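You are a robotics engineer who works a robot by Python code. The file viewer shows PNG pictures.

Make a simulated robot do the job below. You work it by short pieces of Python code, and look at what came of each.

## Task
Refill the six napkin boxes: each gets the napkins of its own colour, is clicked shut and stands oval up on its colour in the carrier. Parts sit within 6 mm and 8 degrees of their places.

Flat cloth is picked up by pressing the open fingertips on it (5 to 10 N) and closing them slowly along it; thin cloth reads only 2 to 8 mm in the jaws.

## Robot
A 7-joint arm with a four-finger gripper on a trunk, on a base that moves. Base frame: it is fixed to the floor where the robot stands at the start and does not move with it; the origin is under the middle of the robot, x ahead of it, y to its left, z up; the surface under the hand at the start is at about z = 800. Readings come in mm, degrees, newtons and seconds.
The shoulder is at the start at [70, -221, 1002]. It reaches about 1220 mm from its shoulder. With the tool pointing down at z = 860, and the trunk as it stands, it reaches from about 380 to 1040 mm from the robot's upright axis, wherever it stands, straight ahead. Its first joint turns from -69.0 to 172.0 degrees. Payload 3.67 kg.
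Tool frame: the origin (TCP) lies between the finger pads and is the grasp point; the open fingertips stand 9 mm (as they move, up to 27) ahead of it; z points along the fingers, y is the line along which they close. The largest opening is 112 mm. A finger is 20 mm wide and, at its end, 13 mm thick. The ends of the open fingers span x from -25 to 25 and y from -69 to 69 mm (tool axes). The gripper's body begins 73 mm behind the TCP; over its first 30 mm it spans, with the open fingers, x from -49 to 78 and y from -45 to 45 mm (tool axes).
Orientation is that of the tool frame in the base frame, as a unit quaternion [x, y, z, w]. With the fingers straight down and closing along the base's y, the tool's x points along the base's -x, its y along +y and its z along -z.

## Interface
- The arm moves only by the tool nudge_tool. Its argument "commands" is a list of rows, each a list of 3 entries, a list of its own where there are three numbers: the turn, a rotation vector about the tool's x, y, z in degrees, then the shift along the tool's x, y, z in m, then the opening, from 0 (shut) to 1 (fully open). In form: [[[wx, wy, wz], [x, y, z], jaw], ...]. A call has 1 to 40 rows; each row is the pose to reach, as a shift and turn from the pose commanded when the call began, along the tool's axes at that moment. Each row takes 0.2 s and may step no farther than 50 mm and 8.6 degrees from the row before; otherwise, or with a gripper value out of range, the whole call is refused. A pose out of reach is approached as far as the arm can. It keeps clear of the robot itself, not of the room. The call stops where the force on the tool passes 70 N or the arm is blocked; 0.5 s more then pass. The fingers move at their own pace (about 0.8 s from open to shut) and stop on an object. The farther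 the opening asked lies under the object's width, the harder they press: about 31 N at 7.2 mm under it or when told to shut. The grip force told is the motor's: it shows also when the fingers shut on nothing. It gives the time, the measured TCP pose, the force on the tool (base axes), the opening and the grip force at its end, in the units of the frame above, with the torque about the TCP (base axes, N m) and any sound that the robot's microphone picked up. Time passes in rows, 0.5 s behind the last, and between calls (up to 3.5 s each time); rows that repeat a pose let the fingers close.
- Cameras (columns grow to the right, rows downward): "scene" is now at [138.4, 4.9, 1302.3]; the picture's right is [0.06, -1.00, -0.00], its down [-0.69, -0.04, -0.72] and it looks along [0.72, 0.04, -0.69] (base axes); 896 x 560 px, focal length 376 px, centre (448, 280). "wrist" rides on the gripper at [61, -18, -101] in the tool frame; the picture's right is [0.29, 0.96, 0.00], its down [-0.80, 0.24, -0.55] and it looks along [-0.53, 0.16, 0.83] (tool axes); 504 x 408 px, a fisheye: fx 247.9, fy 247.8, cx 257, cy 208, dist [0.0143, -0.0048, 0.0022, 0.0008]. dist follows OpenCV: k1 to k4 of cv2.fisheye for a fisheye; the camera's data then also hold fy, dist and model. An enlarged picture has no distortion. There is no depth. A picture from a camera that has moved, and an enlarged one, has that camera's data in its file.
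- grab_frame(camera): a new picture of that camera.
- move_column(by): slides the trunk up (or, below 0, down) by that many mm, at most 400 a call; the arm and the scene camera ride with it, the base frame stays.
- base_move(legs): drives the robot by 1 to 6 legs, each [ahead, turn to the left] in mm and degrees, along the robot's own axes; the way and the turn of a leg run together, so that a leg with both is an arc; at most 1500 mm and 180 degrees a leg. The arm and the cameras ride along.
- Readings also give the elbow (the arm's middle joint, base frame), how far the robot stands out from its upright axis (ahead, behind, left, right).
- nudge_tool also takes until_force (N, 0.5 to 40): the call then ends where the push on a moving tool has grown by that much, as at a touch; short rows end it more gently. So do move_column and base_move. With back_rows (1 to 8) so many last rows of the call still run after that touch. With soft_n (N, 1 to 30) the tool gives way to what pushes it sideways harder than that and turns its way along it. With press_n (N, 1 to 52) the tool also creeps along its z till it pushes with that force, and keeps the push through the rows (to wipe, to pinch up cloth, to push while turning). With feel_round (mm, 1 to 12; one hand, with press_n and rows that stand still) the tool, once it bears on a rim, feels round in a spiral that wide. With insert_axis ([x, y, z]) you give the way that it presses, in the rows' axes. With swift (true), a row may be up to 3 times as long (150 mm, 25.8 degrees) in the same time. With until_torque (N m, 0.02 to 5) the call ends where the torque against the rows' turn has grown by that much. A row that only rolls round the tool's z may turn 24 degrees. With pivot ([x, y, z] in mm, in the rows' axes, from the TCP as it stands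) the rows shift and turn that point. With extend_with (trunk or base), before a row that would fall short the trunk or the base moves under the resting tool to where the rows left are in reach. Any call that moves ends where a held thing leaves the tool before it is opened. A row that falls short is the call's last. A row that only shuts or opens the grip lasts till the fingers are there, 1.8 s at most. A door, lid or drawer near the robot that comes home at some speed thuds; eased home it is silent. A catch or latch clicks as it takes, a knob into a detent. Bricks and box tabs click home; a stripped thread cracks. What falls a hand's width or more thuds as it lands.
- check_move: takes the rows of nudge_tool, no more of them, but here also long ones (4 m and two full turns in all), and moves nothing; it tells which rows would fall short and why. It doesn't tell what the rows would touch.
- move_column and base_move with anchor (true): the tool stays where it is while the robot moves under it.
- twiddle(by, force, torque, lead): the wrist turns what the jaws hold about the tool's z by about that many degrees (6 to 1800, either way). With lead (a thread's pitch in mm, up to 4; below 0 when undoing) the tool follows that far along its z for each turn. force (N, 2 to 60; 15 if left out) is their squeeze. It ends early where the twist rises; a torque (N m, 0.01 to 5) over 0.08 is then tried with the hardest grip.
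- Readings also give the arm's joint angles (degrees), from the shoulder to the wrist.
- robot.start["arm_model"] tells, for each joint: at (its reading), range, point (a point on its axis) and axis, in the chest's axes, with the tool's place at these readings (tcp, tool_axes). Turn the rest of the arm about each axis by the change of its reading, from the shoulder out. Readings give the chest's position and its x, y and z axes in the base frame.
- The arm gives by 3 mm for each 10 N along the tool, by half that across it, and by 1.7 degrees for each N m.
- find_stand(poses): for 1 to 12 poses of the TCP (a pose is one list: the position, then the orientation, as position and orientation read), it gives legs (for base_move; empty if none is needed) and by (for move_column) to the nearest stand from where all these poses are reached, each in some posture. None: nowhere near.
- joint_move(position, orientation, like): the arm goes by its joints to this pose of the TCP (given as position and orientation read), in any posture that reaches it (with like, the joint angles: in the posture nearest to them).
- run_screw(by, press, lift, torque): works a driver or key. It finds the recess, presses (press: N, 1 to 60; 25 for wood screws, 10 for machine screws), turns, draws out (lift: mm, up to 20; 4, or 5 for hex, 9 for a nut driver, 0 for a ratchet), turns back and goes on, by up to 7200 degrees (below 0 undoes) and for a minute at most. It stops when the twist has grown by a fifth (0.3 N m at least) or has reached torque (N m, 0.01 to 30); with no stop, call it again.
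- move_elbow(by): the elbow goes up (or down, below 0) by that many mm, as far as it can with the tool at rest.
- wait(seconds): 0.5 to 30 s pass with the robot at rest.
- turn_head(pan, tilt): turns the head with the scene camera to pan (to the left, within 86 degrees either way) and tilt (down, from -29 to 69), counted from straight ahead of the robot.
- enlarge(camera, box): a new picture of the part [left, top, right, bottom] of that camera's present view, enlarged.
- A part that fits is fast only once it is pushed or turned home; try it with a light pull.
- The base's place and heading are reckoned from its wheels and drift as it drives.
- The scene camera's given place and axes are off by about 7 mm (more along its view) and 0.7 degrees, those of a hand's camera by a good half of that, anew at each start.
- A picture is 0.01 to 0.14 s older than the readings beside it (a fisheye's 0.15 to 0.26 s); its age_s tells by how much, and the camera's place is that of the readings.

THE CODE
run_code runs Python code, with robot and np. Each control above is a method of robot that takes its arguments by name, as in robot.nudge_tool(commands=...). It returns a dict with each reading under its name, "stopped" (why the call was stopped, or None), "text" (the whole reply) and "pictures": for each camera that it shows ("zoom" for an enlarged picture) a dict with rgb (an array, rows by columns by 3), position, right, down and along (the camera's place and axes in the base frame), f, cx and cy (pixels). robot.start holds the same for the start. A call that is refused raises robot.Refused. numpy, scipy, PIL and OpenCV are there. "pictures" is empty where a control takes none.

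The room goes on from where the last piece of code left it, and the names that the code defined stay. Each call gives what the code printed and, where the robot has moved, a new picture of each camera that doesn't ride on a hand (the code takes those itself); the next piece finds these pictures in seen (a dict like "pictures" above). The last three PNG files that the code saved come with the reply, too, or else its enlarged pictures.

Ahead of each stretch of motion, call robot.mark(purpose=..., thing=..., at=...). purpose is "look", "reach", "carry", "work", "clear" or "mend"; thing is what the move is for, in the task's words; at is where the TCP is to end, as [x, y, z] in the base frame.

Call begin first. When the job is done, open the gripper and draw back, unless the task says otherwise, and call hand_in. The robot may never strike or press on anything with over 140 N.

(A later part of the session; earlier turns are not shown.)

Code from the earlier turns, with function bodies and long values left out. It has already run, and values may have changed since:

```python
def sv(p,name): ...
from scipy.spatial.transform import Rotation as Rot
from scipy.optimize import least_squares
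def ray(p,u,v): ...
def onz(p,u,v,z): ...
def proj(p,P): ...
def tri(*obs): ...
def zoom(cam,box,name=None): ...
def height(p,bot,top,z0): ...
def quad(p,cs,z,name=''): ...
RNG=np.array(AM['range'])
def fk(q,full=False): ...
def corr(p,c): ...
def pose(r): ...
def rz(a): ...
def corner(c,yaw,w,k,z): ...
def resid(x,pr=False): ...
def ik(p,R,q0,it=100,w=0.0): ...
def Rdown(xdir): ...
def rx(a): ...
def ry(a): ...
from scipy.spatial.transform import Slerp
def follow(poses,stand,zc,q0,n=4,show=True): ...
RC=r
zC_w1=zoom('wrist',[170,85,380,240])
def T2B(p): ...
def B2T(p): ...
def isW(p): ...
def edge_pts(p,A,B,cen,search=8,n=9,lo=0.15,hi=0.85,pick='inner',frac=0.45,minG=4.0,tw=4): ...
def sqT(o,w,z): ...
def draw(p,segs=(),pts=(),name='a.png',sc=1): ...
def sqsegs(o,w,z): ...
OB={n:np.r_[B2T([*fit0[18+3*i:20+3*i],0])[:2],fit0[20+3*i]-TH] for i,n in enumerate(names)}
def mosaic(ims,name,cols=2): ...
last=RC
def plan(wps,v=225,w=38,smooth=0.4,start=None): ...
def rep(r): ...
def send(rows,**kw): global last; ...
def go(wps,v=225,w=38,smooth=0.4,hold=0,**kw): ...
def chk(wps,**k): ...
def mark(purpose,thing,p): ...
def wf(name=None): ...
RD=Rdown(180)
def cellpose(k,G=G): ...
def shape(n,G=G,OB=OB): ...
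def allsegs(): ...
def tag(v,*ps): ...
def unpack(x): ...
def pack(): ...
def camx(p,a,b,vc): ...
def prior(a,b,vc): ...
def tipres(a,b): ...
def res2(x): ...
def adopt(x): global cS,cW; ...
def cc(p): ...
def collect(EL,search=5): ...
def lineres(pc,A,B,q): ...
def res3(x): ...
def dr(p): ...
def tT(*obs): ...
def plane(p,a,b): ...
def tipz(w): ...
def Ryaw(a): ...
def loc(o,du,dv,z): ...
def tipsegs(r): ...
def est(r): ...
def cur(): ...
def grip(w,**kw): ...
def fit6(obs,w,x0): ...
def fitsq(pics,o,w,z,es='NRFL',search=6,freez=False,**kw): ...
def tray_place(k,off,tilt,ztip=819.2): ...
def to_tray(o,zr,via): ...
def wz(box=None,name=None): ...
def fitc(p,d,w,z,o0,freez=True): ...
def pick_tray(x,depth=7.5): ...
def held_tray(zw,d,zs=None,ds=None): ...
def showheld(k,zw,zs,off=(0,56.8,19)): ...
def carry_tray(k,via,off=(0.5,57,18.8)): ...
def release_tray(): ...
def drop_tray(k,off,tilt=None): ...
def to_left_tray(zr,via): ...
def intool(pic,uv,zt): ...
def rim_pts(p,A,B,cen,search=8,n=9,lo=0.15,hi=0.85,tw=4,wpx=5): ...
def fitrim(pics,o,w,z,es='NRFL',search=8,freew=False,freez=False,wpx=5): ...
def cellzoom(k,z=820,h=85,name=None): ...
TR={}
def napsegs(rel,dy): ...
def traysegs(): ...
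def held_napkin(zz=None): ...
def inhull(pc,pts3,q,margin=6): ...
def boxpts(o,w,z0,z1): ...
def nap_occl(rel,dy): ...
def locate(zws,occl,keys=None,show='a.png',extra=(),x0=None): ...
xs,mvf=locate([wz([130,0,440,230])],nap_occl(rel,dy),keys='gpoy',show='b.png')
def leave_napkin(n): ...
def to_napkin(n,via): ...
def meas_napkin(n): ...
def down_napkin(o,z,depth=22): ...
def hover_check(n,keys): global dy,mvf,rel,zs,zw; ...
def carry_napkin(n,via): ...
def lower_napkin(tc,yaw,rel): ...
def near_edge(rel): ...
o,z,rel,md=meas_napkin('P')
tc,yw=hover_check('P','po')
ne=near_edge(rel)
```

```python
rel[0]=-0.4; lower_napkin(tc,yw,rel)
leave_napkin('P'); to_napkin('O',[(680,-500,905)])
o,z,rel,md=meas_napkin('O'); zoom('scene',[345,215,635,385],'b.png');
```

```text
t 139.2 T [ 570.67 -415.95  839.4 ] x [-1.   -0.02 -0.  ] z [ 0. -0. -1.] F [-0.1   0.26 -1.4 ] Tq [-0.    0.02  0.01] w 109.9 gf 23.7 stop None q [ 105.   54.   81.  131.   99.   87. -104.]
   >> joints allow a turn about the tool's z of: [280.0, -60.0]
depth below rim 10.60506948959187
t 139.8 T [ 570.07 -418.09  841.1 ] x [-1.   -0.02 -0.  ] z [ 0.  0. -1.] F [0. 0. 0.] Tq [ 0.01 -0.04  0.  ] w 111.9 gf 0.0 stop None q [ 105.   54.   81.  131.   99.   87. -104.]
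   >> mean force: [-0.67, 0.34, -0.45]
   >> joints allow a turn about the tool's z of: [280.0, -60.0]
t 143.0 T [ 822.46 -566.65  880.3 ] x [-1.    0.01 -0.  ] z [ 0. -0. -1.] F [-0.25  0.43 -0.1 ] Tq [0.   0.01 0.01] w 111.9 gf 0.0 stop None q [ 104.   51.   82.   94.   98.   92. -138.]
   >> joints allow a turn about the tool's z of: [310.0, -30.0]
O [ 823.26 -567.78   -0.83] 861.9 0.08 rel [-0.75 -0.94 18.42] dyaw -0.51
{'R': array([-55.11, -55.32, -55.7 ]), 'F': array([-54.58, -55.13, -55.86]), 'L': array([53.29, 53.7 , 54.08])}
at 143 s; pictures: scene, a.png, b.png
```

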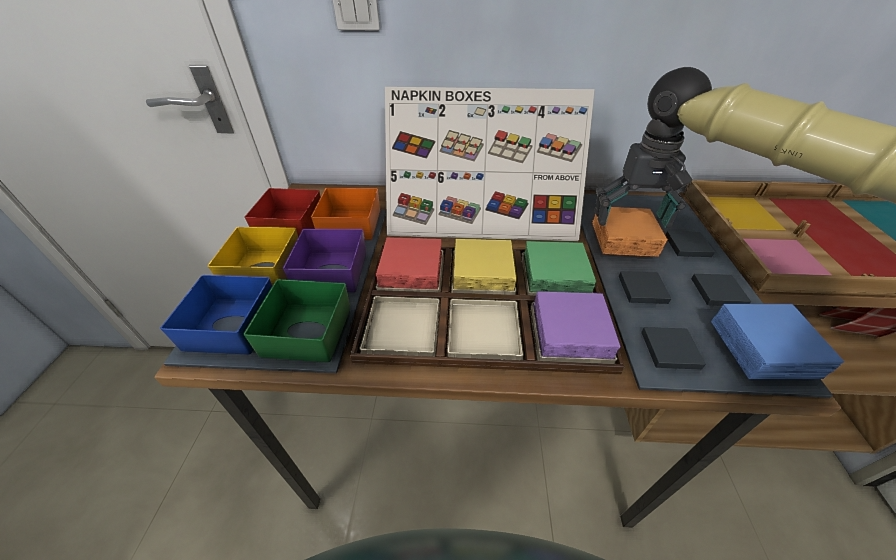

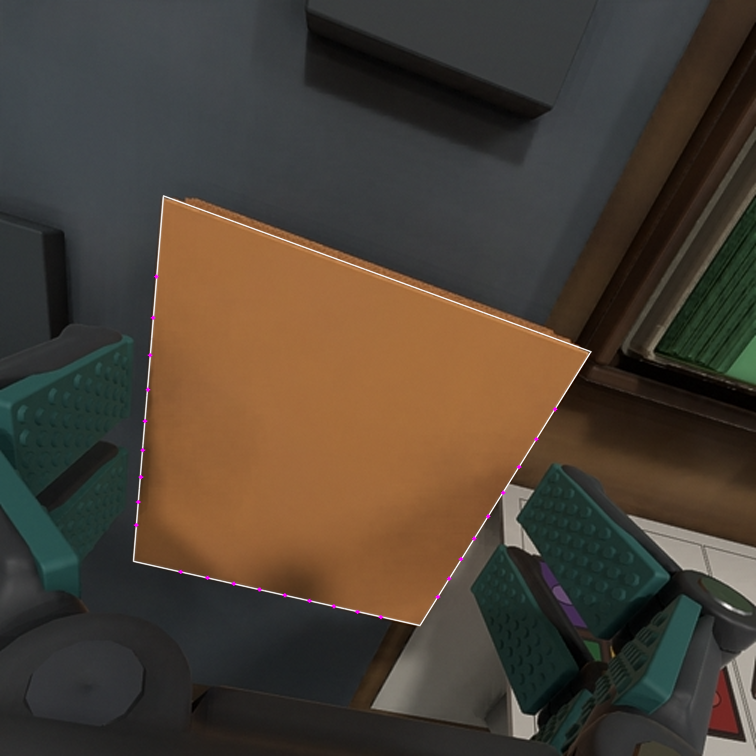

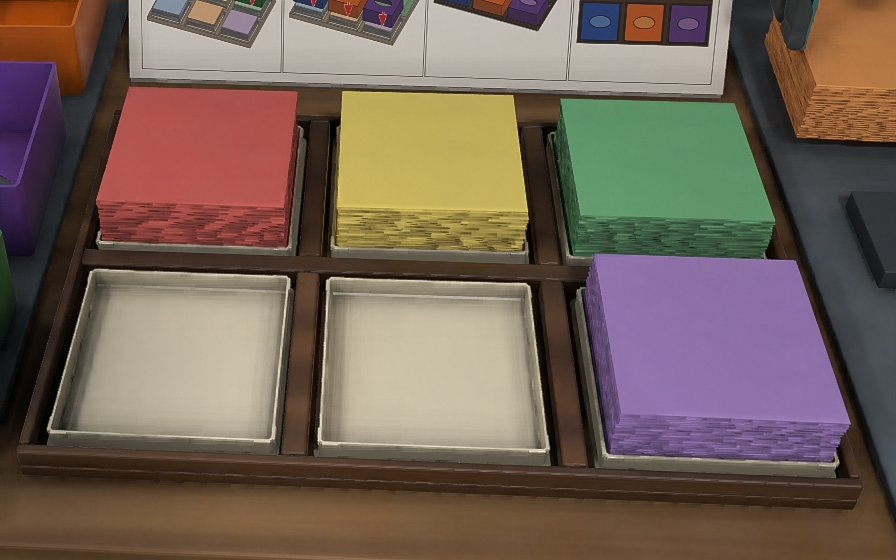

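```python
down_napkin(o,z)
carry_napkin('O',[(730,-545,918),(610,-380,918)])
tc,yw=hover_check('O','opb'); ne=near_edge(rel); print(ne)
```

```text
t 145.3 T [ 823.97 -567.2   847.8 ] x [-1.    0.01 -0.  ] z [ 0.    0.01 -1.  ] F [ 0.18 -0.08  0.  ] Tq [0.04 0.01 0.02] w 111.9 gf 0.1 stop None q [ 102.   52.   80.   94.   98.   89. -137.]
   >> joints allow a turn about the tool's z of: [310.0, -30.0]
t 146.1 T [ 821.92 -566.64  848.4 ] x [-1.    0.02  0.  ] z [-0.    0.01 -1.  ] F [-0.49 -0.12  0.3 ] Tq [ 0.02  0.04 -0.02] w 110.1 gf 24.3 stop None q [ 102.   52.   80.   94.   98.   89. -137.]
   >> mean force: [0.07, -0.16, 0.07]
   >> joints allow a turn about the tool's z of: [310.0, -30.0]
held 0.11 rel [  1.09  -0.13 -15.21] dyaw 0.2
t 149.9 T [ 569.25 -274.78  851.7 ] x [-1.   -0.03 -0.  ] z [ 0.   -0.01 -1.  ] F [ 0.34 -0.47 -0.7 ] Tq [-0.01  0.01  0.  ] w 110.1 gf 24.4 stop None q [106.  36.  83. 126. 101.  84. -92.]
   >> joints allow a turn about the tool's z of: [310.0, -80.0]
held 0.09 rel [  0.88  -0.53 -14.92] dyaw 0.25
shift [ 0.35  0.09 -0.41 -0.09] n 40 med 0.11
napkin [ 568.09 -274.88  866.92] tray [ 568.35 -274.49  820.09]
bottom edge x [55.08 55.06 55.05 55.03 55.01 55.   54.97 54.95 54.93 54.92 54.9  54.87]
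-0.015284072149384542
at 150 s; pictures: scene, a.png, b.png, c.png
```

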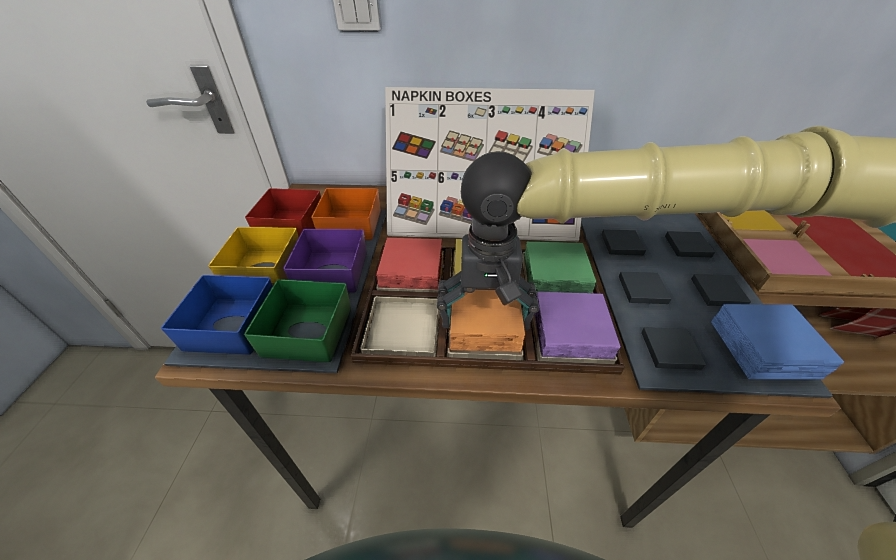

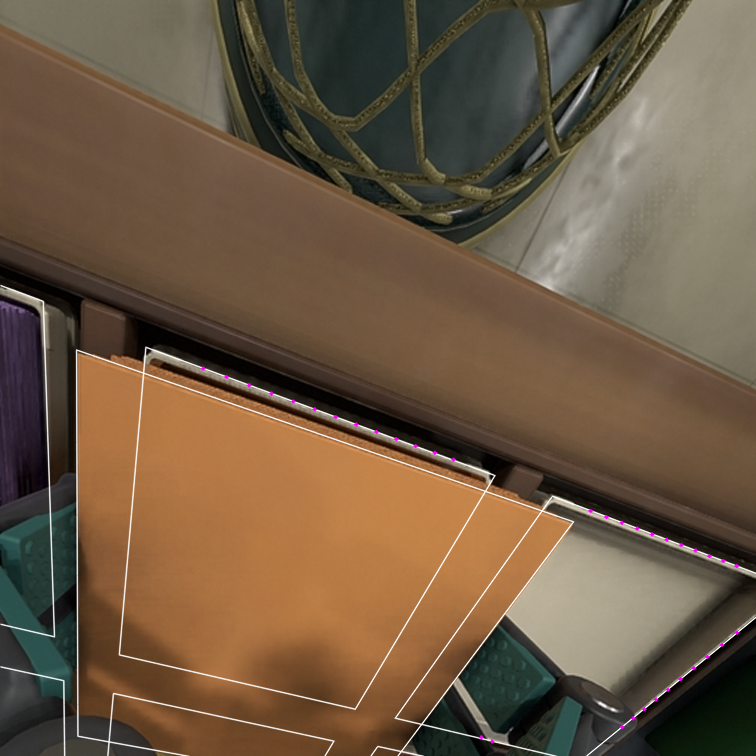

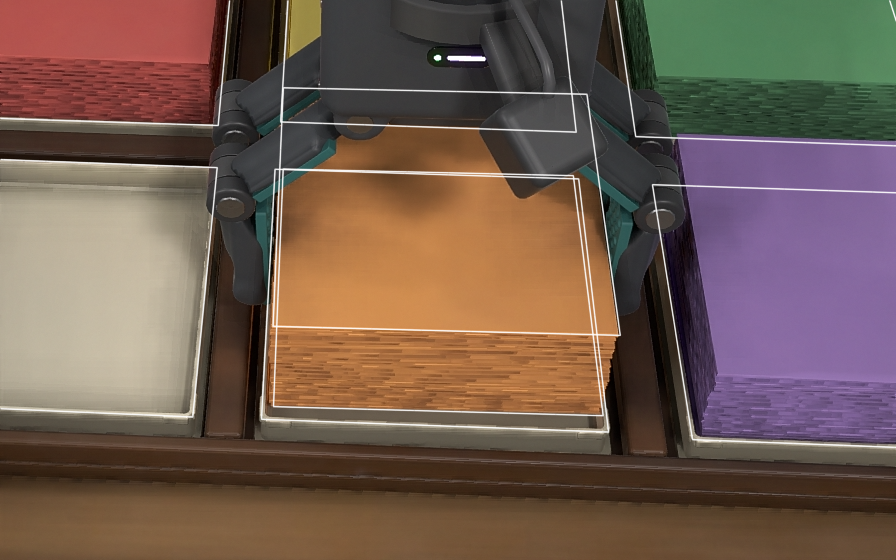

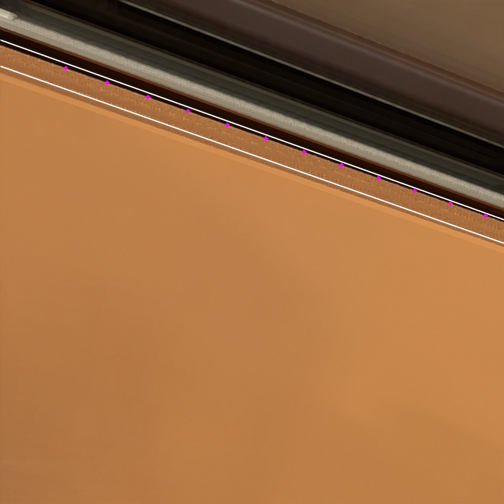

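```python
rel[0]=0.35; lower_napkin(tc,yw,rel)
leave_napkin('O'); to_napkin('B',[(560,-480,903)])
o,z,rel,md=meas_napkin('B'); zoom('scene',[345,215,635,385],'b.png');
```

```text
t 151.7 T [ 568.38 -275.27  836.7 ] x [-1.   -0.03  0.  ] z [-0.  0. -1.] F [-0.39  0.61 -1.1 ] Tq [-0.04 -0.02  0.01] w 110.1 gf 24.8 stop None q [104.  36.  82. 127. 100.  83. -92.]
   >> joints allow a turn about the tool's z of: [310.0, -80.0]
depth below rim 11.115740450918793
t 152.2 T [ 567.83 -273.51  837.  ] x [-1.   -0.03  0.  ] z [-0.  0. -1.] F [ 0.37 -0.16 -0.1 ] Tq [0.01 0.03 0.02] w 112.0 gf 0.0 stop None q [104.  36.  82. 127. 100.  83. -92.]
   >> mean force: [0.01, -0.01, -0.23]
   >> joints allow a turn about the tool's z of: [310.0, -80.0]
t 156.1 T [ 550.26 -711.42  882.8 ] x [-1.   -0.07 -0.01] z [ 0.01 -0.   -1.  ] F [-1.56 -1.07  0.5 ] Tq [-0.   -0.01 -0.03] w 112.0 gf 0.1 stop None q [ 113.   86.   79.  126.   98.   99. -143.]
   >> joints allow a turn about the tool's z of: [310.0, -30.0]
B [ 551.87 -708.56    3.95] 864.1 0.05 rel [-1.41  2.76 18.99] dyaw 0.02
{'R': array([-51.75, -51.66, -51.48]), 'F': array([-55.44, -55.57, -55.81]), 'L': array([57.41, 57.36, 57.46])}
at 156 s; pictures: scene, a.png, b.png
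```

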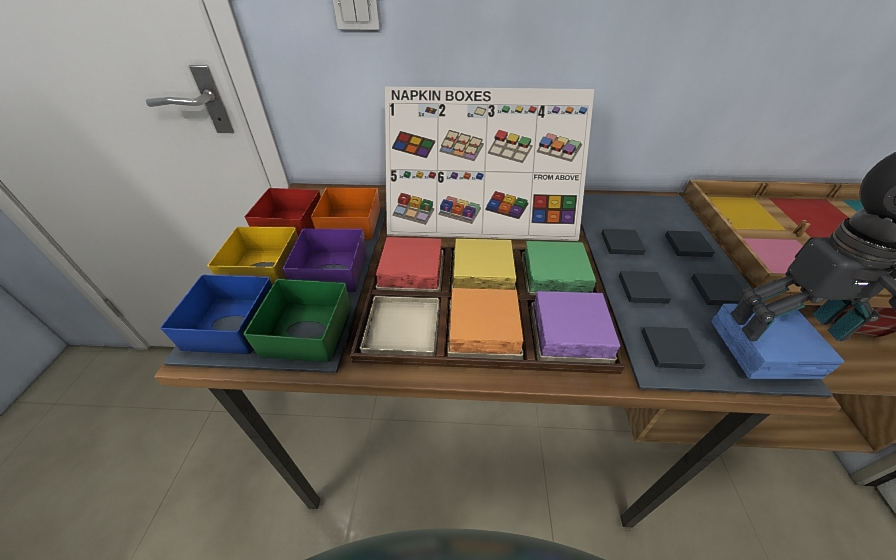

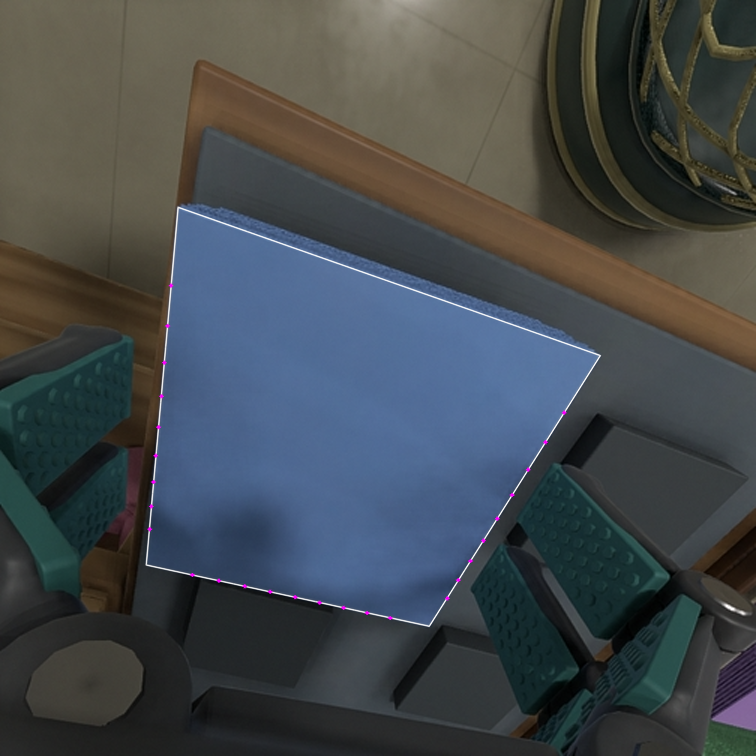

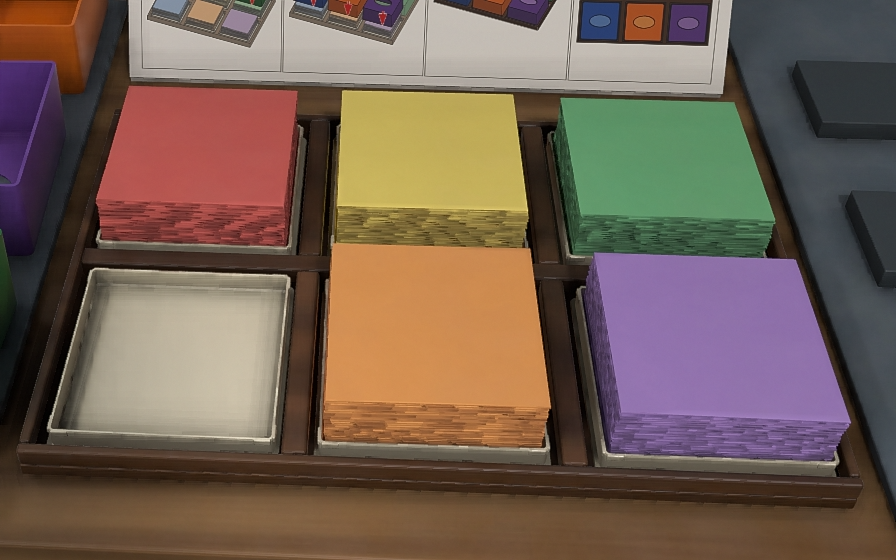

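```python
down_napkin(o,z)
carry_napkin('B',[(555,-600,916),(562,-250,916)])
tc,yw=hover_check('B','bo'); ne=near_edge(rel); print(ne)
zq=wz([140,60,390,220]); draw(cc(zq),[(T2B(mvf(B2T(a))),T2B(mvf(B2T(b)))) for a,b in traysegs()],name='c.png',sc=2);
```

```text
t 158.5 T [ 550.92 -707.89  849.8 ] x [-1.   -0.07  0.  ] z [-0. -0. -1.] F [ 0.28 -0.12  0.2 ] Tq [-0.03  0.03 -0.01] w 112.0 gf 0.1 stop None q [ 111.   86.   77.  127.   96.   96. -143.]
   >> joints allow a turn about the tool's z of: [310.0, -30.0]
t 159.2 T [ 551.01 -709.46  850.  ] x [-1.   -0.07  0.  ] z [-0. -0. -1.] F [ 0.41 -1.81  1.2 ] Tq [-0.01  0.01  0.02] w 109.8 gf 24.3 stop None q [ 111.   86.   77.  127.   96.   96. -143.]
   >> mean force: [-0.05, -0.22, 0.19]
   >> joints allow a turn about the tool's z of: [310.0, -30.0]
held 0.08 rel [ -0.29   0.09 -13.27] dyaw -0.27
t 163.7 T [ 567.67 -136.7   856.7 ] x [-1.   -0.02  0.  ] z [-0.    0.01 -1.  ] F [ 0.03  0.31 -1.3 ] Tq [-0.01  0.04 -0.01] w 109.8 gf 23.5 stop None q [106.  20.  83. 117. 103.  82. -85.]
   >> joints allow a turn about the tool's z of: [300.0, -90.0]
held 0.39 rel [ -0.73   0.43 -13.12] dyaw -0.06
shift [-0.31 -0.01  0.    0.04] n 17 med 0.07
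napkin [ 568.79 -136.03  870.11] tray [ 564.53 -137.23  820.5 ]
bottom edge x [54.68 54.69 54.7  54.72 54.73 54.74 54.75 54.76 54.77 54.78 54.8  54.81]
-0.25731701729786494
at 164 s; pictures: scene, a.png, b.png, c.png
```

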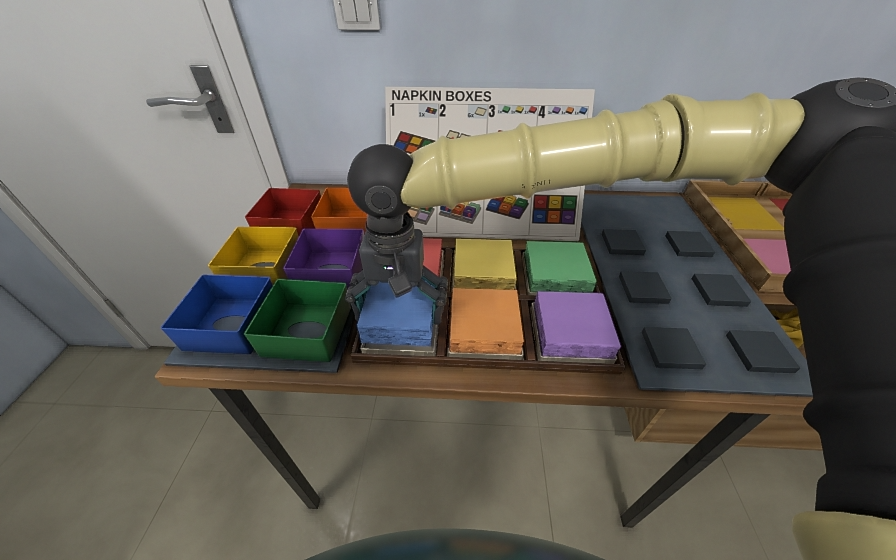

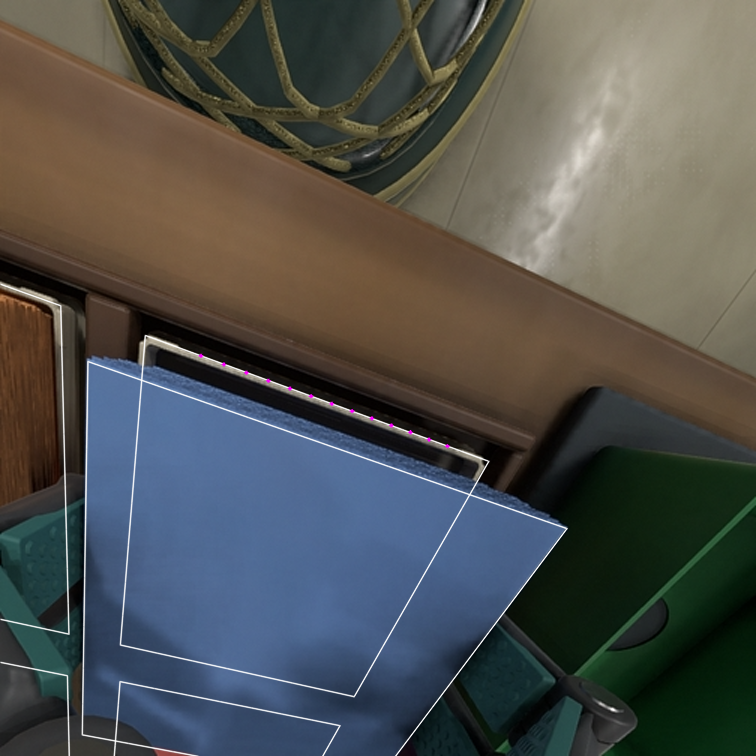

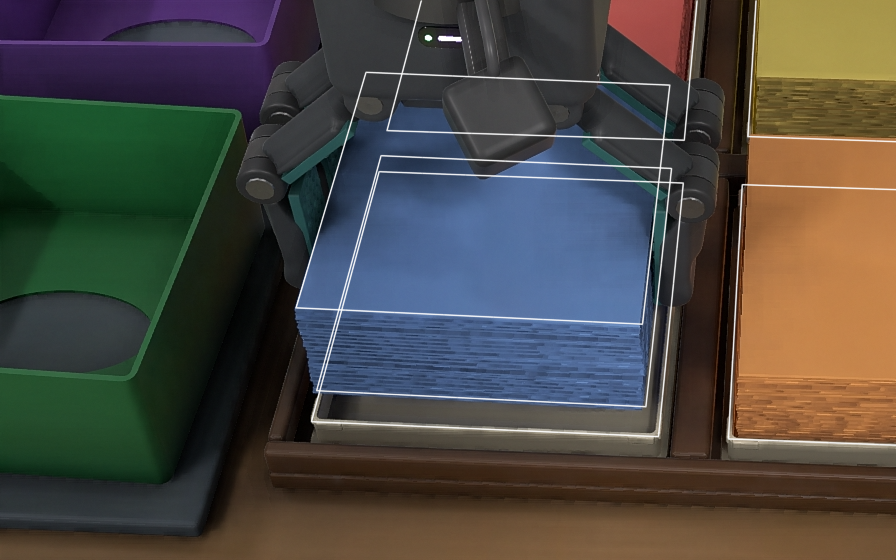

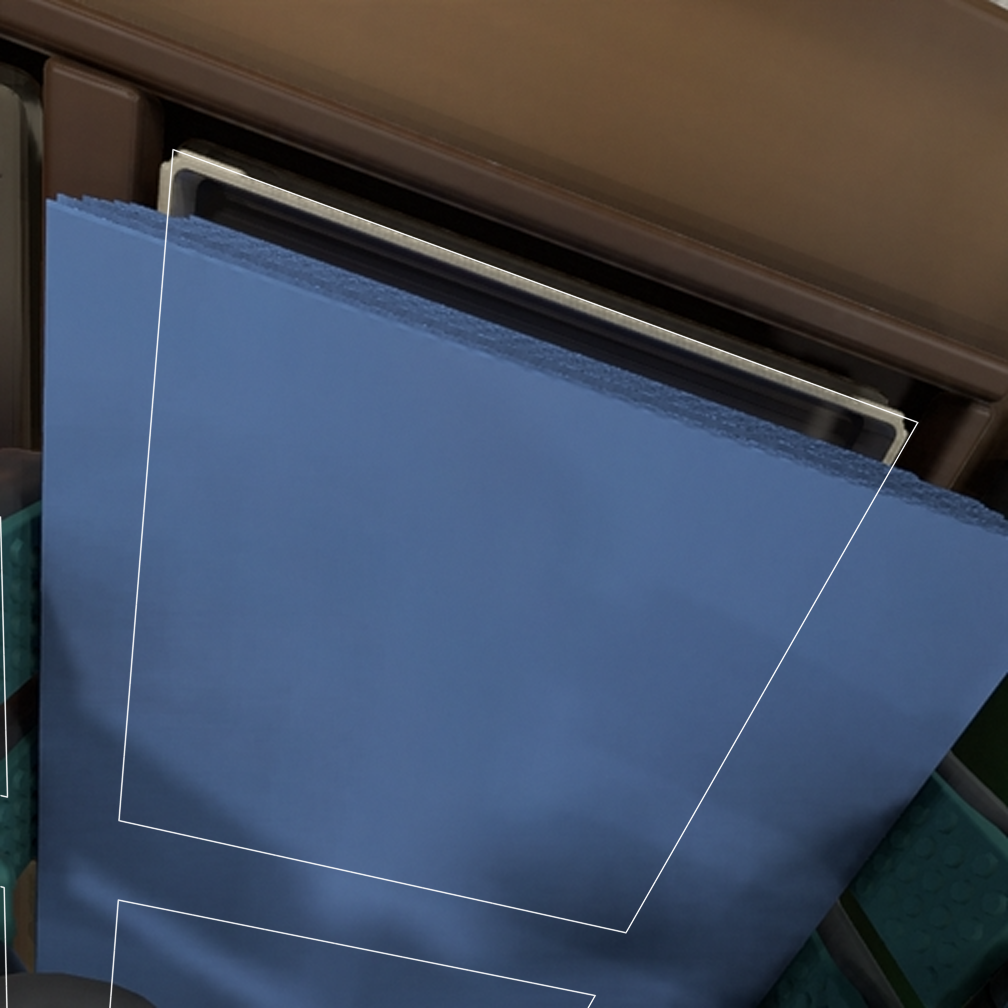

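```python
rel[0]=-0.15; tc=tc+[0,-1.1,0]
lower_napkin(tc,yw,rel)
leave_napkin('B')
zc1=zoom('scene',[225,265,365,375],'a.png')
```

```text
t 165.8 T [ 563.13 -139.63  837.1 ] x [-1.   -0.02  0.  ] z [-0.  0. -1.] F [-0.7  -0.35 -1.2 ] Tq [0.01 0.01 0.02] w 109.8 gf 23.9 stop None q [105.  19.  82. 118. 102.  81. -84.]
   >> joints allow a turn about the tool's z of: [300.0, -90.0]
depth below rim 11.873917010924174
t 166.5 T [ 563.51 -139.25  836.7 ] x [-1.   -0.02  0.  ] z [-0.  0. -1.] F [ 0.02 -0.45  0.  ] Tq [-0.01  0.02 -0.02] w 111.9 gf 0.1 stop None q [105.  19.  82. 118. 102.  81. -84.]
   >> mean force: [0.33, 0.24, 0.04]
   >> joints allow a turn about the tool's z of: [300.0, -90.0]
at 167 s; pictures: scene, a.png
```

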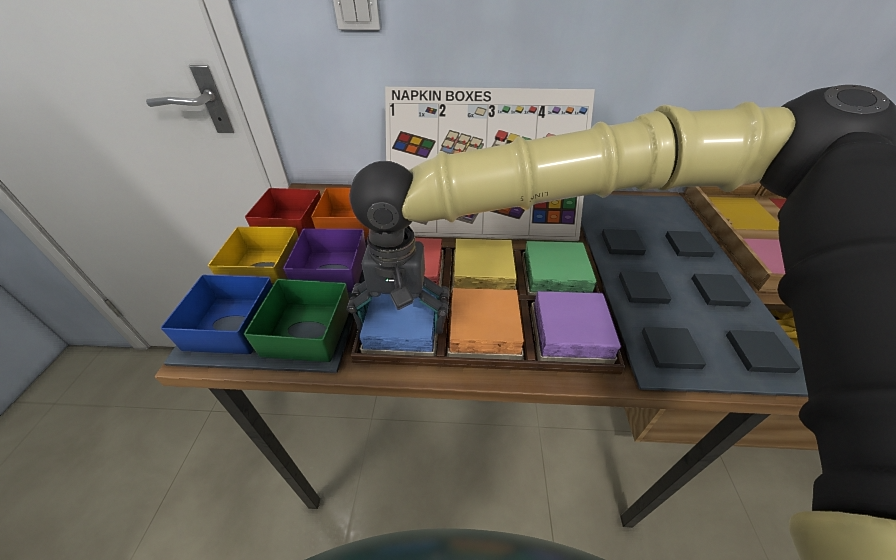

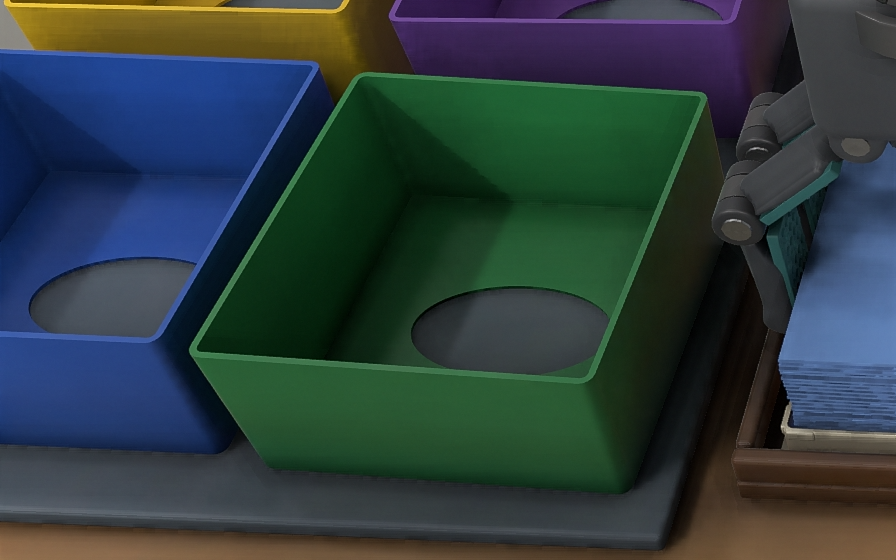

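```python
def ell_fit(p,z,c0,yaw,a=31,b=20,search=8):
    pc=cc(p); pts=[]; cen=T2B([c0[0],c0[1],z])
    for t in np.radians(np.arange(0,360,12)):
        E=lambda t: T2B(loc([c0[0],c0[1],yaw],b*np.sin(t),a*np.cos(t),z))
        q=edge_pts(pc,E(t-0.25),E(t+0.25),cen,search=search,n=1,lo=.5,hi=.5,pick='max',tw=1)
        pts+=q
    P=np.array([B2T(onz(pc,*u,z)) for u in pts])
    def f(x):
        d=(P-np.r_[x[:2],0])@rz(x[2]); return (np.hypot(d[:,0]/x[4],d[:,1]/x[3])-1)*25
    s=least_squares(f,[*c0,yaw,a,b],loss='soft_l1',f_scale=0.3); return s.x,np.median(np.abs(s.fun)),pts
for n in 'gb':
    x,e,pts=ell_fit(zC_w1,807,OB[n][:2],OB[n][2]); print(n,x,e,OB[n])
print('h',height(cc(zc1),(625,492),(592,383),805.6),height(cc(zc1),(268,468),(192,357),805.6))
print(fitsq([zc1],OB['g'],120.4,864.4,pick='outer',frac=0.3,search=10)[:3])
HC=58.6; ZN=851.5; Rv=Rdown(90)
def pinch_pose(o,side=-1,depth=16,tilt=30,zr=864.4):
    R=rz(o[2])@rx(tilt)@Rv; tip=loc(o,side*59.2,0,zr-depth); return tip-25.5*R[:,2],R
STAND=np.array([TR['p'][0],TR['p'][1],1.3])
def set_pose(side=-1,depth=16,tilt=30,dz=0):
    R=rz(STAND[2])@rx(tilt-90)@Rv; tip=loc(STAND,side*59.2,HC/2-depth,ZN+60.2+dz); return tip-25.5*R[:,2],R
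def oval_pose(back=0,depth=12):
    R=rz(STAND[2])@rx(90)@Rv; tip=loc(STAND,-35.7,-HC/2+depth-back,ZN+60.2); return tip-26.2*R[:,2],R
def Rt(a,yaw=1.3): return rz(yaw)@rx(a)@Rv
def rows_of(poses):
    p0,R0_=cur(); return [[np.degrees(Rot.from_matrix(R0_.T@R).as_rotvec()).tolist(),(R0_.T@(np.array(p,float)-p0)/1000).tolist(),0.5] for p,R in poses]
pp,Rp=pinch_pose(OB['g']); ps_,Rs=set_pose(); po,Ro=oval_pose(); print(pp,ps_,po)
seq=[(cur()[0]+[0,0,70],cur()[1]),((520,-60,930),Rdown(135)),(pp+[0,0,40],Rp),(pp,Rp),(pp+[0,0,90],Rp),((505,-200,985),Rt(-15)),(ps_+[0,0,30],Rs),(ps_,Rs),(ps_-45*Rs[:,2],Rs),((520,-360,1020),Rt(-25)),((530,-450,1035),Rt(20)),((534,-530,985),Rt(65)),(oval_pose(40)[0],Ro),(po,Ro),(po+[0,0,50],Ro),((600,-440,985),Rt(45)),((674,-410,950),Rt(0)),((674,-410,880),Rt(0))]
print(robot.check_move(commands=rows_of(seq))['text'])
ch=B2T(last['chest position']); print(ch)
follow([(str(i),p,R) for i,(p,R) in enumerate(seq)],(ch[0],ch[1],0.15),ch[2],np.array(last['joint angles']));
```

```text
g [547.56  21.56  -0.91  33.57  19.16] 0.04333943298621967 [548.23  21.49  -0.42]
b [551.7  154.79   0.46  33.68  19.18] 0.03147597672773783 [552.03 153.81   0.81]
h 53.21888681374196 57.20115185126713
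(array([547.09,  21.87,  -0.89]), 864.4, 0.46)
[488.93   9.17 870.48] [ 509.77 -382.85  924.45] [ 535.05 -461.18  911.7 ]
would fall short: row 13, 14, 15, 16 (row 13: joint 5 at its end (1 is at the shoulder); short by 41.0 mm and 14.0 degrees; another posture of the arm reaches the last pose; with extend_with the robot looks for a place from which the rows are in reach)
[  27.65 -255.41 1002.8 ]
0          [111.  20.  84. 117. 109.  82. -87.] 0.0 0.0 elbow [ 538. -363.  180.]
1          [119.  10.  81. 113. 115.  77. -37.] 0.0 0.0 elbow [ 526. -276.  245.]
2          [118.  13.  78. 122. 101.  44.  19.] 0.0 0.0 elbow [ 529. -305.  232.]
3          [115.  12.  76. 123.  96.  42.  21.] 0.0 0.0 elbow [ 540. -297.  213.]
4          [118.  14.  83. 120. 106.  48.  16.] 0.0 0.0 elbow [ 523. -316.  240.]
5          [129.  19.  77. 121. 124.  89.   1.] 0.0 0.0 elbow [ 466. -356.  310.]
6          [147.   5.  45. 129. 122.  98.  -9.] 0.0 0.0 elbow [ 377. -243.  420.]
7          [144.   3.  44. 129. 121.  95.  -7.] 0.1 0.0 elbow [ 394. -226.  408.]
8          [146.   1.  47. 126. 125.  97.  -8.] 0.0 0.0 elbow [ 384. -203.  416.]
9          [145.  29.  60. 126. 125.  92. -14.] 0.0 0.0 elbow [ 353. -446.  375.]
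10         [129.  66.  78. 129. 127.  81. -27.] 0.0 0.0 elbow [ 265. -681.  151.]
11         [113.  89.  77. 127. 152.  61. -65.] 0.0 0.0 elbow [ 113. -741.    9.]
12         [  85.   88.   84.  126.  164.   53. -102.] 49.4 16.0 elbow [ 124. -740.   -9.]
13         [ 38.  83. 133. 129. 164.  48. -95.] 27.4 9.6 elbow [ 142. -735.  -53.]
14         [ 44.  84. 133. 130. 164.  47. -90.] 30.4 10.7 elbow [ 142. -736.  -39.]
15         [ 96.  71. 101. 124. 128.  67. -40.] 0.0 0.0 elbow [ 273. -701.   27.]
16         [119.  47.  74. 114. 110.  87. -27.] 0.0 0.0 elbow [ 409. -575.  177.]
17         [117.  47.  69. 117. 106.  81. -26.] 0.0 0.0 elbow [ 417. -575.  161.]
at 167 s; pictures: scene
```

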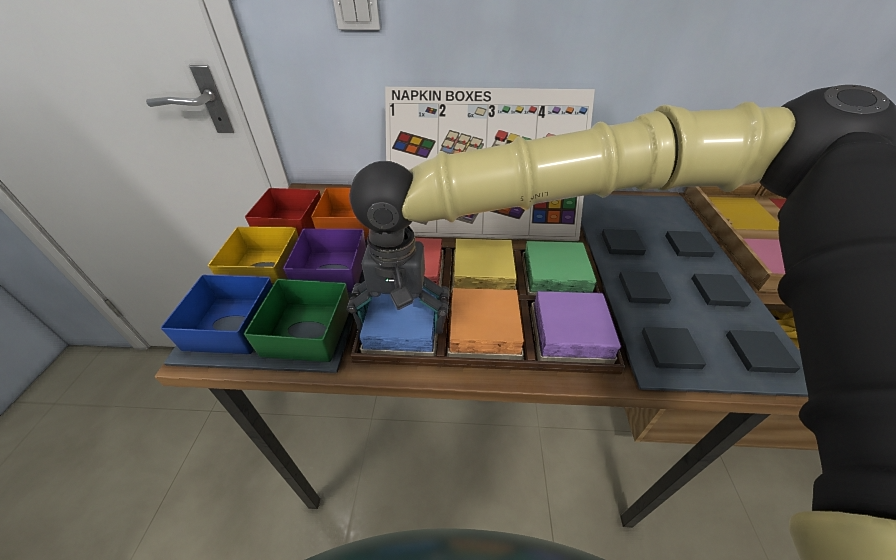

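```python
def sim(poses,q0,zc,n=6,w=0.0,show=False):
    q=np.array(q0,float); prev=fk(q); worst=0; out=[]
    for p,R in poses:
        pc=rz(-0.15)@(np.array(p,float)-[ch[0],ch[1],zc]); Rc=rz(-0.15)@R; sl=Slerp([0,1],Rot.from_matrix([prev[1],Rc]))
        for t in np.linspace(0,1,n+1)[1:]:
            q,e1,e2=ik(prev[0]*(1-t)+pc*t,sl(t).as_matrix(),q,it=15,w=w); worst=max(worst,e1)
        prev=(pc,Rc); out.append(np.r_[q,e1,fk(q,True)[2][3]+[ch[0],ch[1],zc]])
    out=np.array(out)
    if show: print(out.round(0))
    return out,worst
def elbow_to(q,dz):
    p,R,pts,_=fk(q,True); z0=pts[3][2]; q=np.array(q,float)
    for k in range(400):
        pp,RR,pts,axs=fk(q,True); J=np.vstack([np.cross(axs,pp-pts).T/300,axs.T]); nv=np.linalg.svd(J)[2][-1]
        g=fk(q+nv*0.5,True)[2][3][2]-pts[3][2]; err=z0+dz-pts[3][2]
        if abs(err)<2: break
        q=ik(p,R,q+nv*0.5*np.sign(g*err),it=3)[0]
    return q
qn=np.array(last['joint angles'])
for dzc in (0,100,200,300):
    for de in (0,-100,-180):
        out,wst=sim(seq,elbow_to(qn,de),ch[2]+dzc)
        print(dzc,de,'worst',round(wst,1),'pre',out[12].round(0),'max',out[:,:7].max(0).round(0),'min',out[:,:7].min(0).round(0))
```

```text
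0 0 worst 50.7 pre [  93.   88.   75.  126.  164.   53. -102.   51.  152. -995.  996.] max [134.  89. 147. 130. 164. 115.  22.] min [  29.   10.   57.  113.   92.   45. -102.]
0 -100 worst 50.6 pre [  93.   88.   76.  126.  164.   53. -102.   51.  152. -995.  996.] max [133.  89. 147. 130. 164. 115.  22.] min [  29.   10.   57.  113.   85.   48. -102.]
0 -180 worst 50.6 pre [  93.   88.   76.  126.  164.   53. -102.   51.  152. -995.  996.] max [133.  89. 147. 130. 164. 115.  20.] min [  29.    8.   57.  113.   78.   48. -102.]
100 0 worst 48.6 pre [  68.   85.   89.  122.  164.   54. -113.   49.  173. -992. 1071.] max [125.  90. 147. 134. 164. 111.  26.] min [  15.    9.   54.  116.   78.   48. -113.]
100 -100 worst 47.3 pre [  64.   85.   93.  122.  164.   54. -113.   47.  172. -992. 1069.] max [121.  90. 147. 134. 164. 115.  21.] min [  15.   10.   56.  116.   72.   48. -113.]
100 -180 worst 47.3 pre [  64.   85.   93.  122.  164.   54. -113.   47.  172. -992. 1069.] max [121.  90. 147. 134. 164. 115.  18.] min [  15.    9.   56.  116.   67.   48. -113.]
200 0 worst 32.2 pre [  35.   79.  114.  117.  164.   55. -118.   32.  183. -982. 1106.] max [113.  88. 142. 137. 164. 112.  24.] min [  14.    9.   52.  116.   66.   50. -118.]
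200 -100 worst 30.9 pre [  33.   79.  116.  117.  164.   55. -117.   31.  182. -982. 1104.] max [110.  88. 142. 137. 164. 115.  18.] min [  14.   10.   54.  116.   62.   50. -117.]
200 -180 worst 30.9 pre [  33.   79.  116.  117.  164.   55. -117.   31.  182. -982. 1104.] max [110.  88. 142. 137. 164. 115.  16.] min [  14.   10.   54.  116.   57.   50. -117.]
300 0 worst 15.7 pre [  19.   71.  126.  109.  164.   57. -119.    9.  180. -960. 1127.] max [101.  84. 130. 136. 164. 115.  21.] min [  17.    8.   51.  109.   57.   46. -119.]
300 -100 worst 15.6 pre [  19.   71.  126.  109.  164.   57. -119.    9.  180. -960. 1127.] max [101.  84. 130. 136. 164. 115.  18.] min [  17.   10.   52.  109.   53.   46. -119.]
300 -180 worst 15.6 pre [  19.   71.  126.  109.  164.   57. -119.    9.  180. -960. 1127.] max [101.  84. 130. 136. 164. 115.  18.] min [  17.   10.   52.  109.   49.   46. -119.]
at 167 s; pictures: none, as the robot has not moved
```

```python
def toC(p,R,zc=None): return rz(-0.15)@(np.array(p,float)-[ch[0],ch[1],ch[2] if zc is None else zc]),rz(-0.15)@R
def fromC(p,zc=None): return rz(0.15)@p+[ch[0],ch[1],ch[2] if zc is None else zc]
o_,_=sim([((610,-320,1000),RD),((740,-660,990),RD),((937,-749,935),RD),((962,-757,893),Ryaw(1.3))],RC['joint angles'],1001.3,show=True)
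def family(p,R,zc=None,n=60):
    pc,Rc=toC(p,R,zc); rng=np.random.default_rng(0); sols=[]
    for k in range(n):
        q,e1,e2=ik(pc,Rc,rng.uniform(RNG[:,0],RNG[:,1])*[1,1,1,1,1,1,0.5],it=80)
        if e1<0.5 and e2<0.2: sols.append(np.r_[q,fromC(fk(q,True)[2][3],zc),np.minimum(q-RNG[:,0],RNG[:,1]-q).min()])
    sols=np.array(sols); return sols[np.argsort(sols[:,9])]
print(family(*oval_pose(30)).round(0))
```

```text
[[ 113.   40.   90.  118.  113.   95. -101.    0.  485. -783. 1167.]
 [ 110.   63.   87.  100.  102.  103. -141.    0.  352. -922. 1093.]
 [ 103.   47.   84.   62.   96.   98. -165.    0.  467. -835. 1086.]
 [ 100.   45.   84.   57.   95.   95. -170.    0.  485. -819. 1069.]]
[[  23.   85.  147.  127.   -5.  -51.   84.  152. -993.  958.    0.]
 [  23.   85.  147.  127.   -5.  -51.   84.  152. -993.  958.    0.]
 [  23.   85.  147.  127.   -5.  -51.   84.  152. -993.  958.    0.]
 [  58.   87.  111.  127.   -2.  -51.   80.  157. -994.  982.   17.]
 [  58.   87.  110.  127.   -2.  -51.   80.  157. -994.  983.   17.]
 [  60.   87.  109.  127.   -1.  -51.   80.  157. -994.  983.   17.]
 [  94.   87.   73.  127.    1.  -51.   77.  160. -994.  997.   17.]
 [ 110.   87.   58.  127.    2.  -51.   76.  161. -994. 1004.   17.]
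 [ 130.   86.   37.  127.    4.  -51.   74.  165. -993. 1019.   17.]
 [ -47.   95. -147.  127.    5.  -51.   73.  166. -993. 1023.    0.]
 [ -47.   95. -147.  127.    5.  -51.   73.  166. -993. 1023.    0.]
 [ 153.   77.    8.  127. -164.   53. -119.  187. -982. 1097.    0.]
 [ 154.   76.    7.  127.   17.  -53.   60.  189. -980. 1103.   16.]
 [ 155.   72.    3.  127.   22.  -55.   55.  201. -970. 1136.   15.]
 [ 155.   66.   -1.  127.   29.  -58.   48.  222. -950. 1183.   15.]
 [ 154.   53.   -7.  127.   41.  -66.   35.  269. -893. 1266.   16.]
 [ 150.   39.  -13.  127.   50.  -76.   24.  327. -810. 1332.   17.]
 [ 150.   38.  -13.  127.   51.  -77.   23.  332. -803. 1336.   17.]
 [ 150.   38.  -13.  127.   51.  -77.   23.  332. -802. 1336.   17.]
 [ 134.    0.  -32.  127.   67. -115.    1.  495. -498. 1340.    0.]
 [ 134.    0.  -32.  127.   67. -115.    1.  495. -498. 1340.    0.]
 [ 149.   36.  -14.  127.   52.  -79.   21.  343. -785. 1344.   17.]
 [ 135.    2.  -31.  127.   67. -113.    2.  489. -511. 1346.    2.]
 [ 145.   23.  -20.  127.   59.  -91.   13.  400. -687. 1372.   17.]
 [ 144.   20.  -21.  127.   60.  -94.   12.  412. -666. 1373.   17.]]
at 167 s; pictures: none, as the robot has not moved
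```

```python
def pinch_pose(o,side,depth=16,tilt=32,zr=864.4):
    """side +1: left wall, -1: right wall; hand leans forward"""
    R=rz(o[2])@ry(-tilt)@RD; tip=loc(o,0,side*59.2,zr-depth); return tip-25.5*R[:,2],R
def set_pose(side,depth=16,tilt=32,dz=0,S=None,zs=None):
    S=STAND if S is None else S; zs=ZN if zs is None else zs
    R=rz(S[2])@rx(-90)@rz(90)@ry(-tilt)@RD; tip=loc(S,-side*59.2,HC/2-depth,zs+60.2+dz); return tip-25.5*R[:,2],R
def oval_pose(back=0,depth=12,S=None,zs=None):
    S=STAND if S is None else S; zs=ZN if zs is None else zs
    R=rz(S[2])@rx(90)@RD; tip=loc(S,0,-HC/2+depth-back,zs+60.2+36.2); return tip-26.2*R[:,2],R
print(pinch_pose(OB['g'],-1)[1].T,set_pose(-1)[1].T,oval_pose()[1].T,sep='\n')
def slerp(Ra,Rb,t): return Slerp([0,1],Rot.from_matrix([Ra,Rb]))(t).as_matrix()
RP=Rdown(-90)
def cycle(n,side,S):
    pp,Rp=pinch_pose(OB[n],side); ps_,Rs=set_pose(side,S=S); po,Ro=oval_pose(S=S); t=TR[n]; Rf=rz(t[2])@RP
    pf=loc(t,-36.5,0,0); up=np.array([0,0,1.])
    return [(pp+[-20,0,80],Rp),(pp,Rp),(pp+up*110,Rp),((pp+ps_)/2*[1,1,0]+up*1000,slerp(Rp,Rs,0.5)),(ps_+up*40,Rs),(ps_,Rs),(ps_-45*Rs[:,2],Rs),
      (np.r_[ps_[:2]+[0,30],1025],slerp(Rs,Ro,0.25)),(np.r_[po[:2]+[0,0],1040],slerp(Rs,Ro,0.55)),(oval_pose(45,S=S)[0]+up*40,slerp(Rs,Ro,0.85)),(oval_pose(30,S=S)[0],Ro),(po,Ro),(po+up*40,Ro),((po+pf)/2*[1,1,0]+up*1000,slerp(Ro,Rf,0.5)),(pf+up*960,Rf),(pf+up*882,Rf),(pf+up*950,Rf)]
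qB=np.array(last['joint angles']); qB[4]-=180; qB[5]*=-1; qB[6]+=180
for nm,S in (('p',STAND),('o',np.r_[TR['o'][:2],1.3])):
    q=qB.copy(); print('stand',nm)
    for n,side in (('g',-1),('y',1),('r',1),('o',-1),('b',-1),('p',-1)):
        out,wst=sim(cycle(n,side,S),q,ch[2],show=(n=='g')); q=out[-1,:7]
        print(n,round(wst,1),'min',out[:,:7].min(0).round(0),'max',out[:,:7].max(0).round(0),'elbow z min',out[:,10].min().round(0))
```

```text
[[-0.85  0.01 -0.53]
 [ 0.01  1.    0.  ]
 [ 0.53 -0.   -0.85]]
[[ 0.01 -0.53  0.85]
 [-1.   -0.02 -0.  ]
 [ 0.02 -0.85 -0.53]]
[[-1.   -0.02  0.  ]
 [ 0.    0.    1.  ]
 [-0.02  1.   -0.  ]]
stand p
[[ 122.    4.   85.  122.  -93.  -86.  119.    0.  543. -476. 1274.]
 [ 117.    2.   78.  123. -101.  -83.  122.    0.  566. -462. 1232.]
 [ 123.    5.   86.  120.  -91.  -86.  115.    0.  537. -490. 1283.]
 [ 118.   18.   85.  112.  -68. -107.   48.    0.  544. -603. 1240.]
 [ 131.   16.   55.  115.  -72. -115.  -14.    0.  496. -595. 1317.]
 [ 128.   16.   53.  115.  -73. -113.  -11.    0.  513. -588. 1297.]
 [ 129.   12.   56.  112.  -70. -115.  -11.    0.  513. -558. 1307.]
 [ 130.   25.   62.  102.  -46. -110.   -6.    0.  481. -668. 1299.]
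 [ 131.   54.   62.  110.  -26.  -95.    4.    0.  359. -881. 1204.]
 [ 122.   77.   59.  117.  -10.  -70.    2.    0.  234. -976. 1067.]
 [ 114.   83.   57.  124.    4.  -52.  -11.    0.  188. -990. 1022.]
 [ 113.   81.   58.  126.    6.  -48.  -13.    0.  209. -985. 1030.]
 [ 117.   81.   59.  126.    6.  -48.   -8.    0.  204. -986. 1035.]
 [ 126.   60.   62.  111.  -25.  -74.  -16.    0.  344. -909. 1159.]
 [ 132.   43.   59.  114.  -63.  -79.  -31.    0.  410. -809. 1256.]
 [ 127.   43.   56.  117.  -69.  -73.  -28.    0.  430. -809. 1229.]
 [ 131.   43.   59.  115.  -64.  -78.  -30.    0.  412. -809. 1253.]]
g 0.3 min [ 113.    2.   53.  102. -101. -115.  -31.] max [132.  83.  86. 126.   6. -48. 122.] elbow z min 1022.0
y 36.7 min [ 111.  -23.   58.   73.  -87. -115.  -23.] max [135.  84.  79. 129.   6. -48.  98.] elbow z min 1019.0
r 87.5 min [ 106.  -23.   57.   47.  -99. -115.  -20.] max [133.  84.  88. 129.   6. -48.  80.] elbow z min 1019.0
o 0.1 min [ 134.  -17.   33.   85.  -65. -100.  -26.] max [154.  80.  46. 130.  14. -31.  75.] elbow z min 1059.0
b 34.9 min [ 117.  -23.   51.  102.  -72. -112.  -15.] max [170.  83.  65. 126.   7. -36. 114.] elbow z min 1026.0
p 9.6 min [ 133.  -23.   34.  102.  -65. -100.  -29.] max [163.  80.  49. 135.  13. -21.  89.] elbow z min 1057.0
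stand o
[[ 122.    4.   85.  122.  -93.  -86.  119.    0.  543. -476. 1274.]
 [ 117.    2.   78.  123. -101.  -83.  122.    0.  566. -462. 1232.]
 [ 123.    5.   86.  120.  -91.  -86.  115.    0.  537. -490. 1283.]
 [ 118.   10.   86.  106.  -67. -107.   50.    0.  558. -532. 1241.]
 [ 129.    1.   58.  103.  -63. -115.  -12.    0.  513. -458. 1317.]
 [ 127.    0.   57.  104.  -64. -113.   -9.    0.  527. -450. 1297.]
 [ 127.   -3.   59.  100.  -62. -115.  -11.    0.  520. -421. 1302.]
 [ 128.   11.   65.   93.  -39. -108.   -1.    0.  516. -543. 1306.]
 [ 127.   42.   67.  110.  -22.  -84.    9.    0.  434. -799. 1237.]
 [ 115.   66.   67.  123.   -9.  -53.    4.    0.  327. -936. 1092.]
 [  98.   71.   73.  130.    9.  -33.  -16.    0.  297. -958. 1021.]
 [  97.   68.   75.  131.   11.  -30.  -17.    0.  324. -946. 1021.]
 [ 102.   68.   75.  131.   11.  -29.  -13.    0.  320. -947. 1039.]
 [ 122.   54.   67.  112.  -26.  -68.  -11.    0.  386. -879. 1167.]
 [ 130.   44.   62.  114.  -64.  -81.  -30.    0.  414. -814. 1245.]
 [ 125.   44.   59.  117.  -70.  -75.  -28.    0.  432. -814. 1217.]
 [ 129.   44.   61.  115.  -65.  -80.  -30.    0.  416. -814. 1241.]]
g 0.4 min [  97.   -3.   57.   93. -101. -115.  -30.] max [130.  71.  86. 131.  11. -29. 122.] elbow z min 1021.0
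y 29.5 min [  93.  -23.   61.   73.  -87. -115.  -22.] max [134.  72.  80. 131.   8. -29.  98.] elbow z min 1009.0
r 76.2 min [  93.  -23.   60.   47.  -99. -115.  -18.] max [130.  72.  89. 131.   8. -29.  80.] elbow z min 1009.0
o 0.1 min [ 107.  -14.   37.   85.  -65. -107.  -25.] max [147.  70.  64. 131.  20. -30.  80.] elbow z min 1053.0
b 31.1 min [  97.  -23.   57.   93.  -70. -115.  -17.] max [169.  71.  75. 131.  11. -29. 114.] elbow z min 1021.0
p 7.3 min [ 109.  -23.   36.   93.  -65. -105.  -27.] max [161.  69.  61. 135.  22. -21.  89.] elbow z min 1062.0
at 167 s; pictures: none, as the robot has not moved
```

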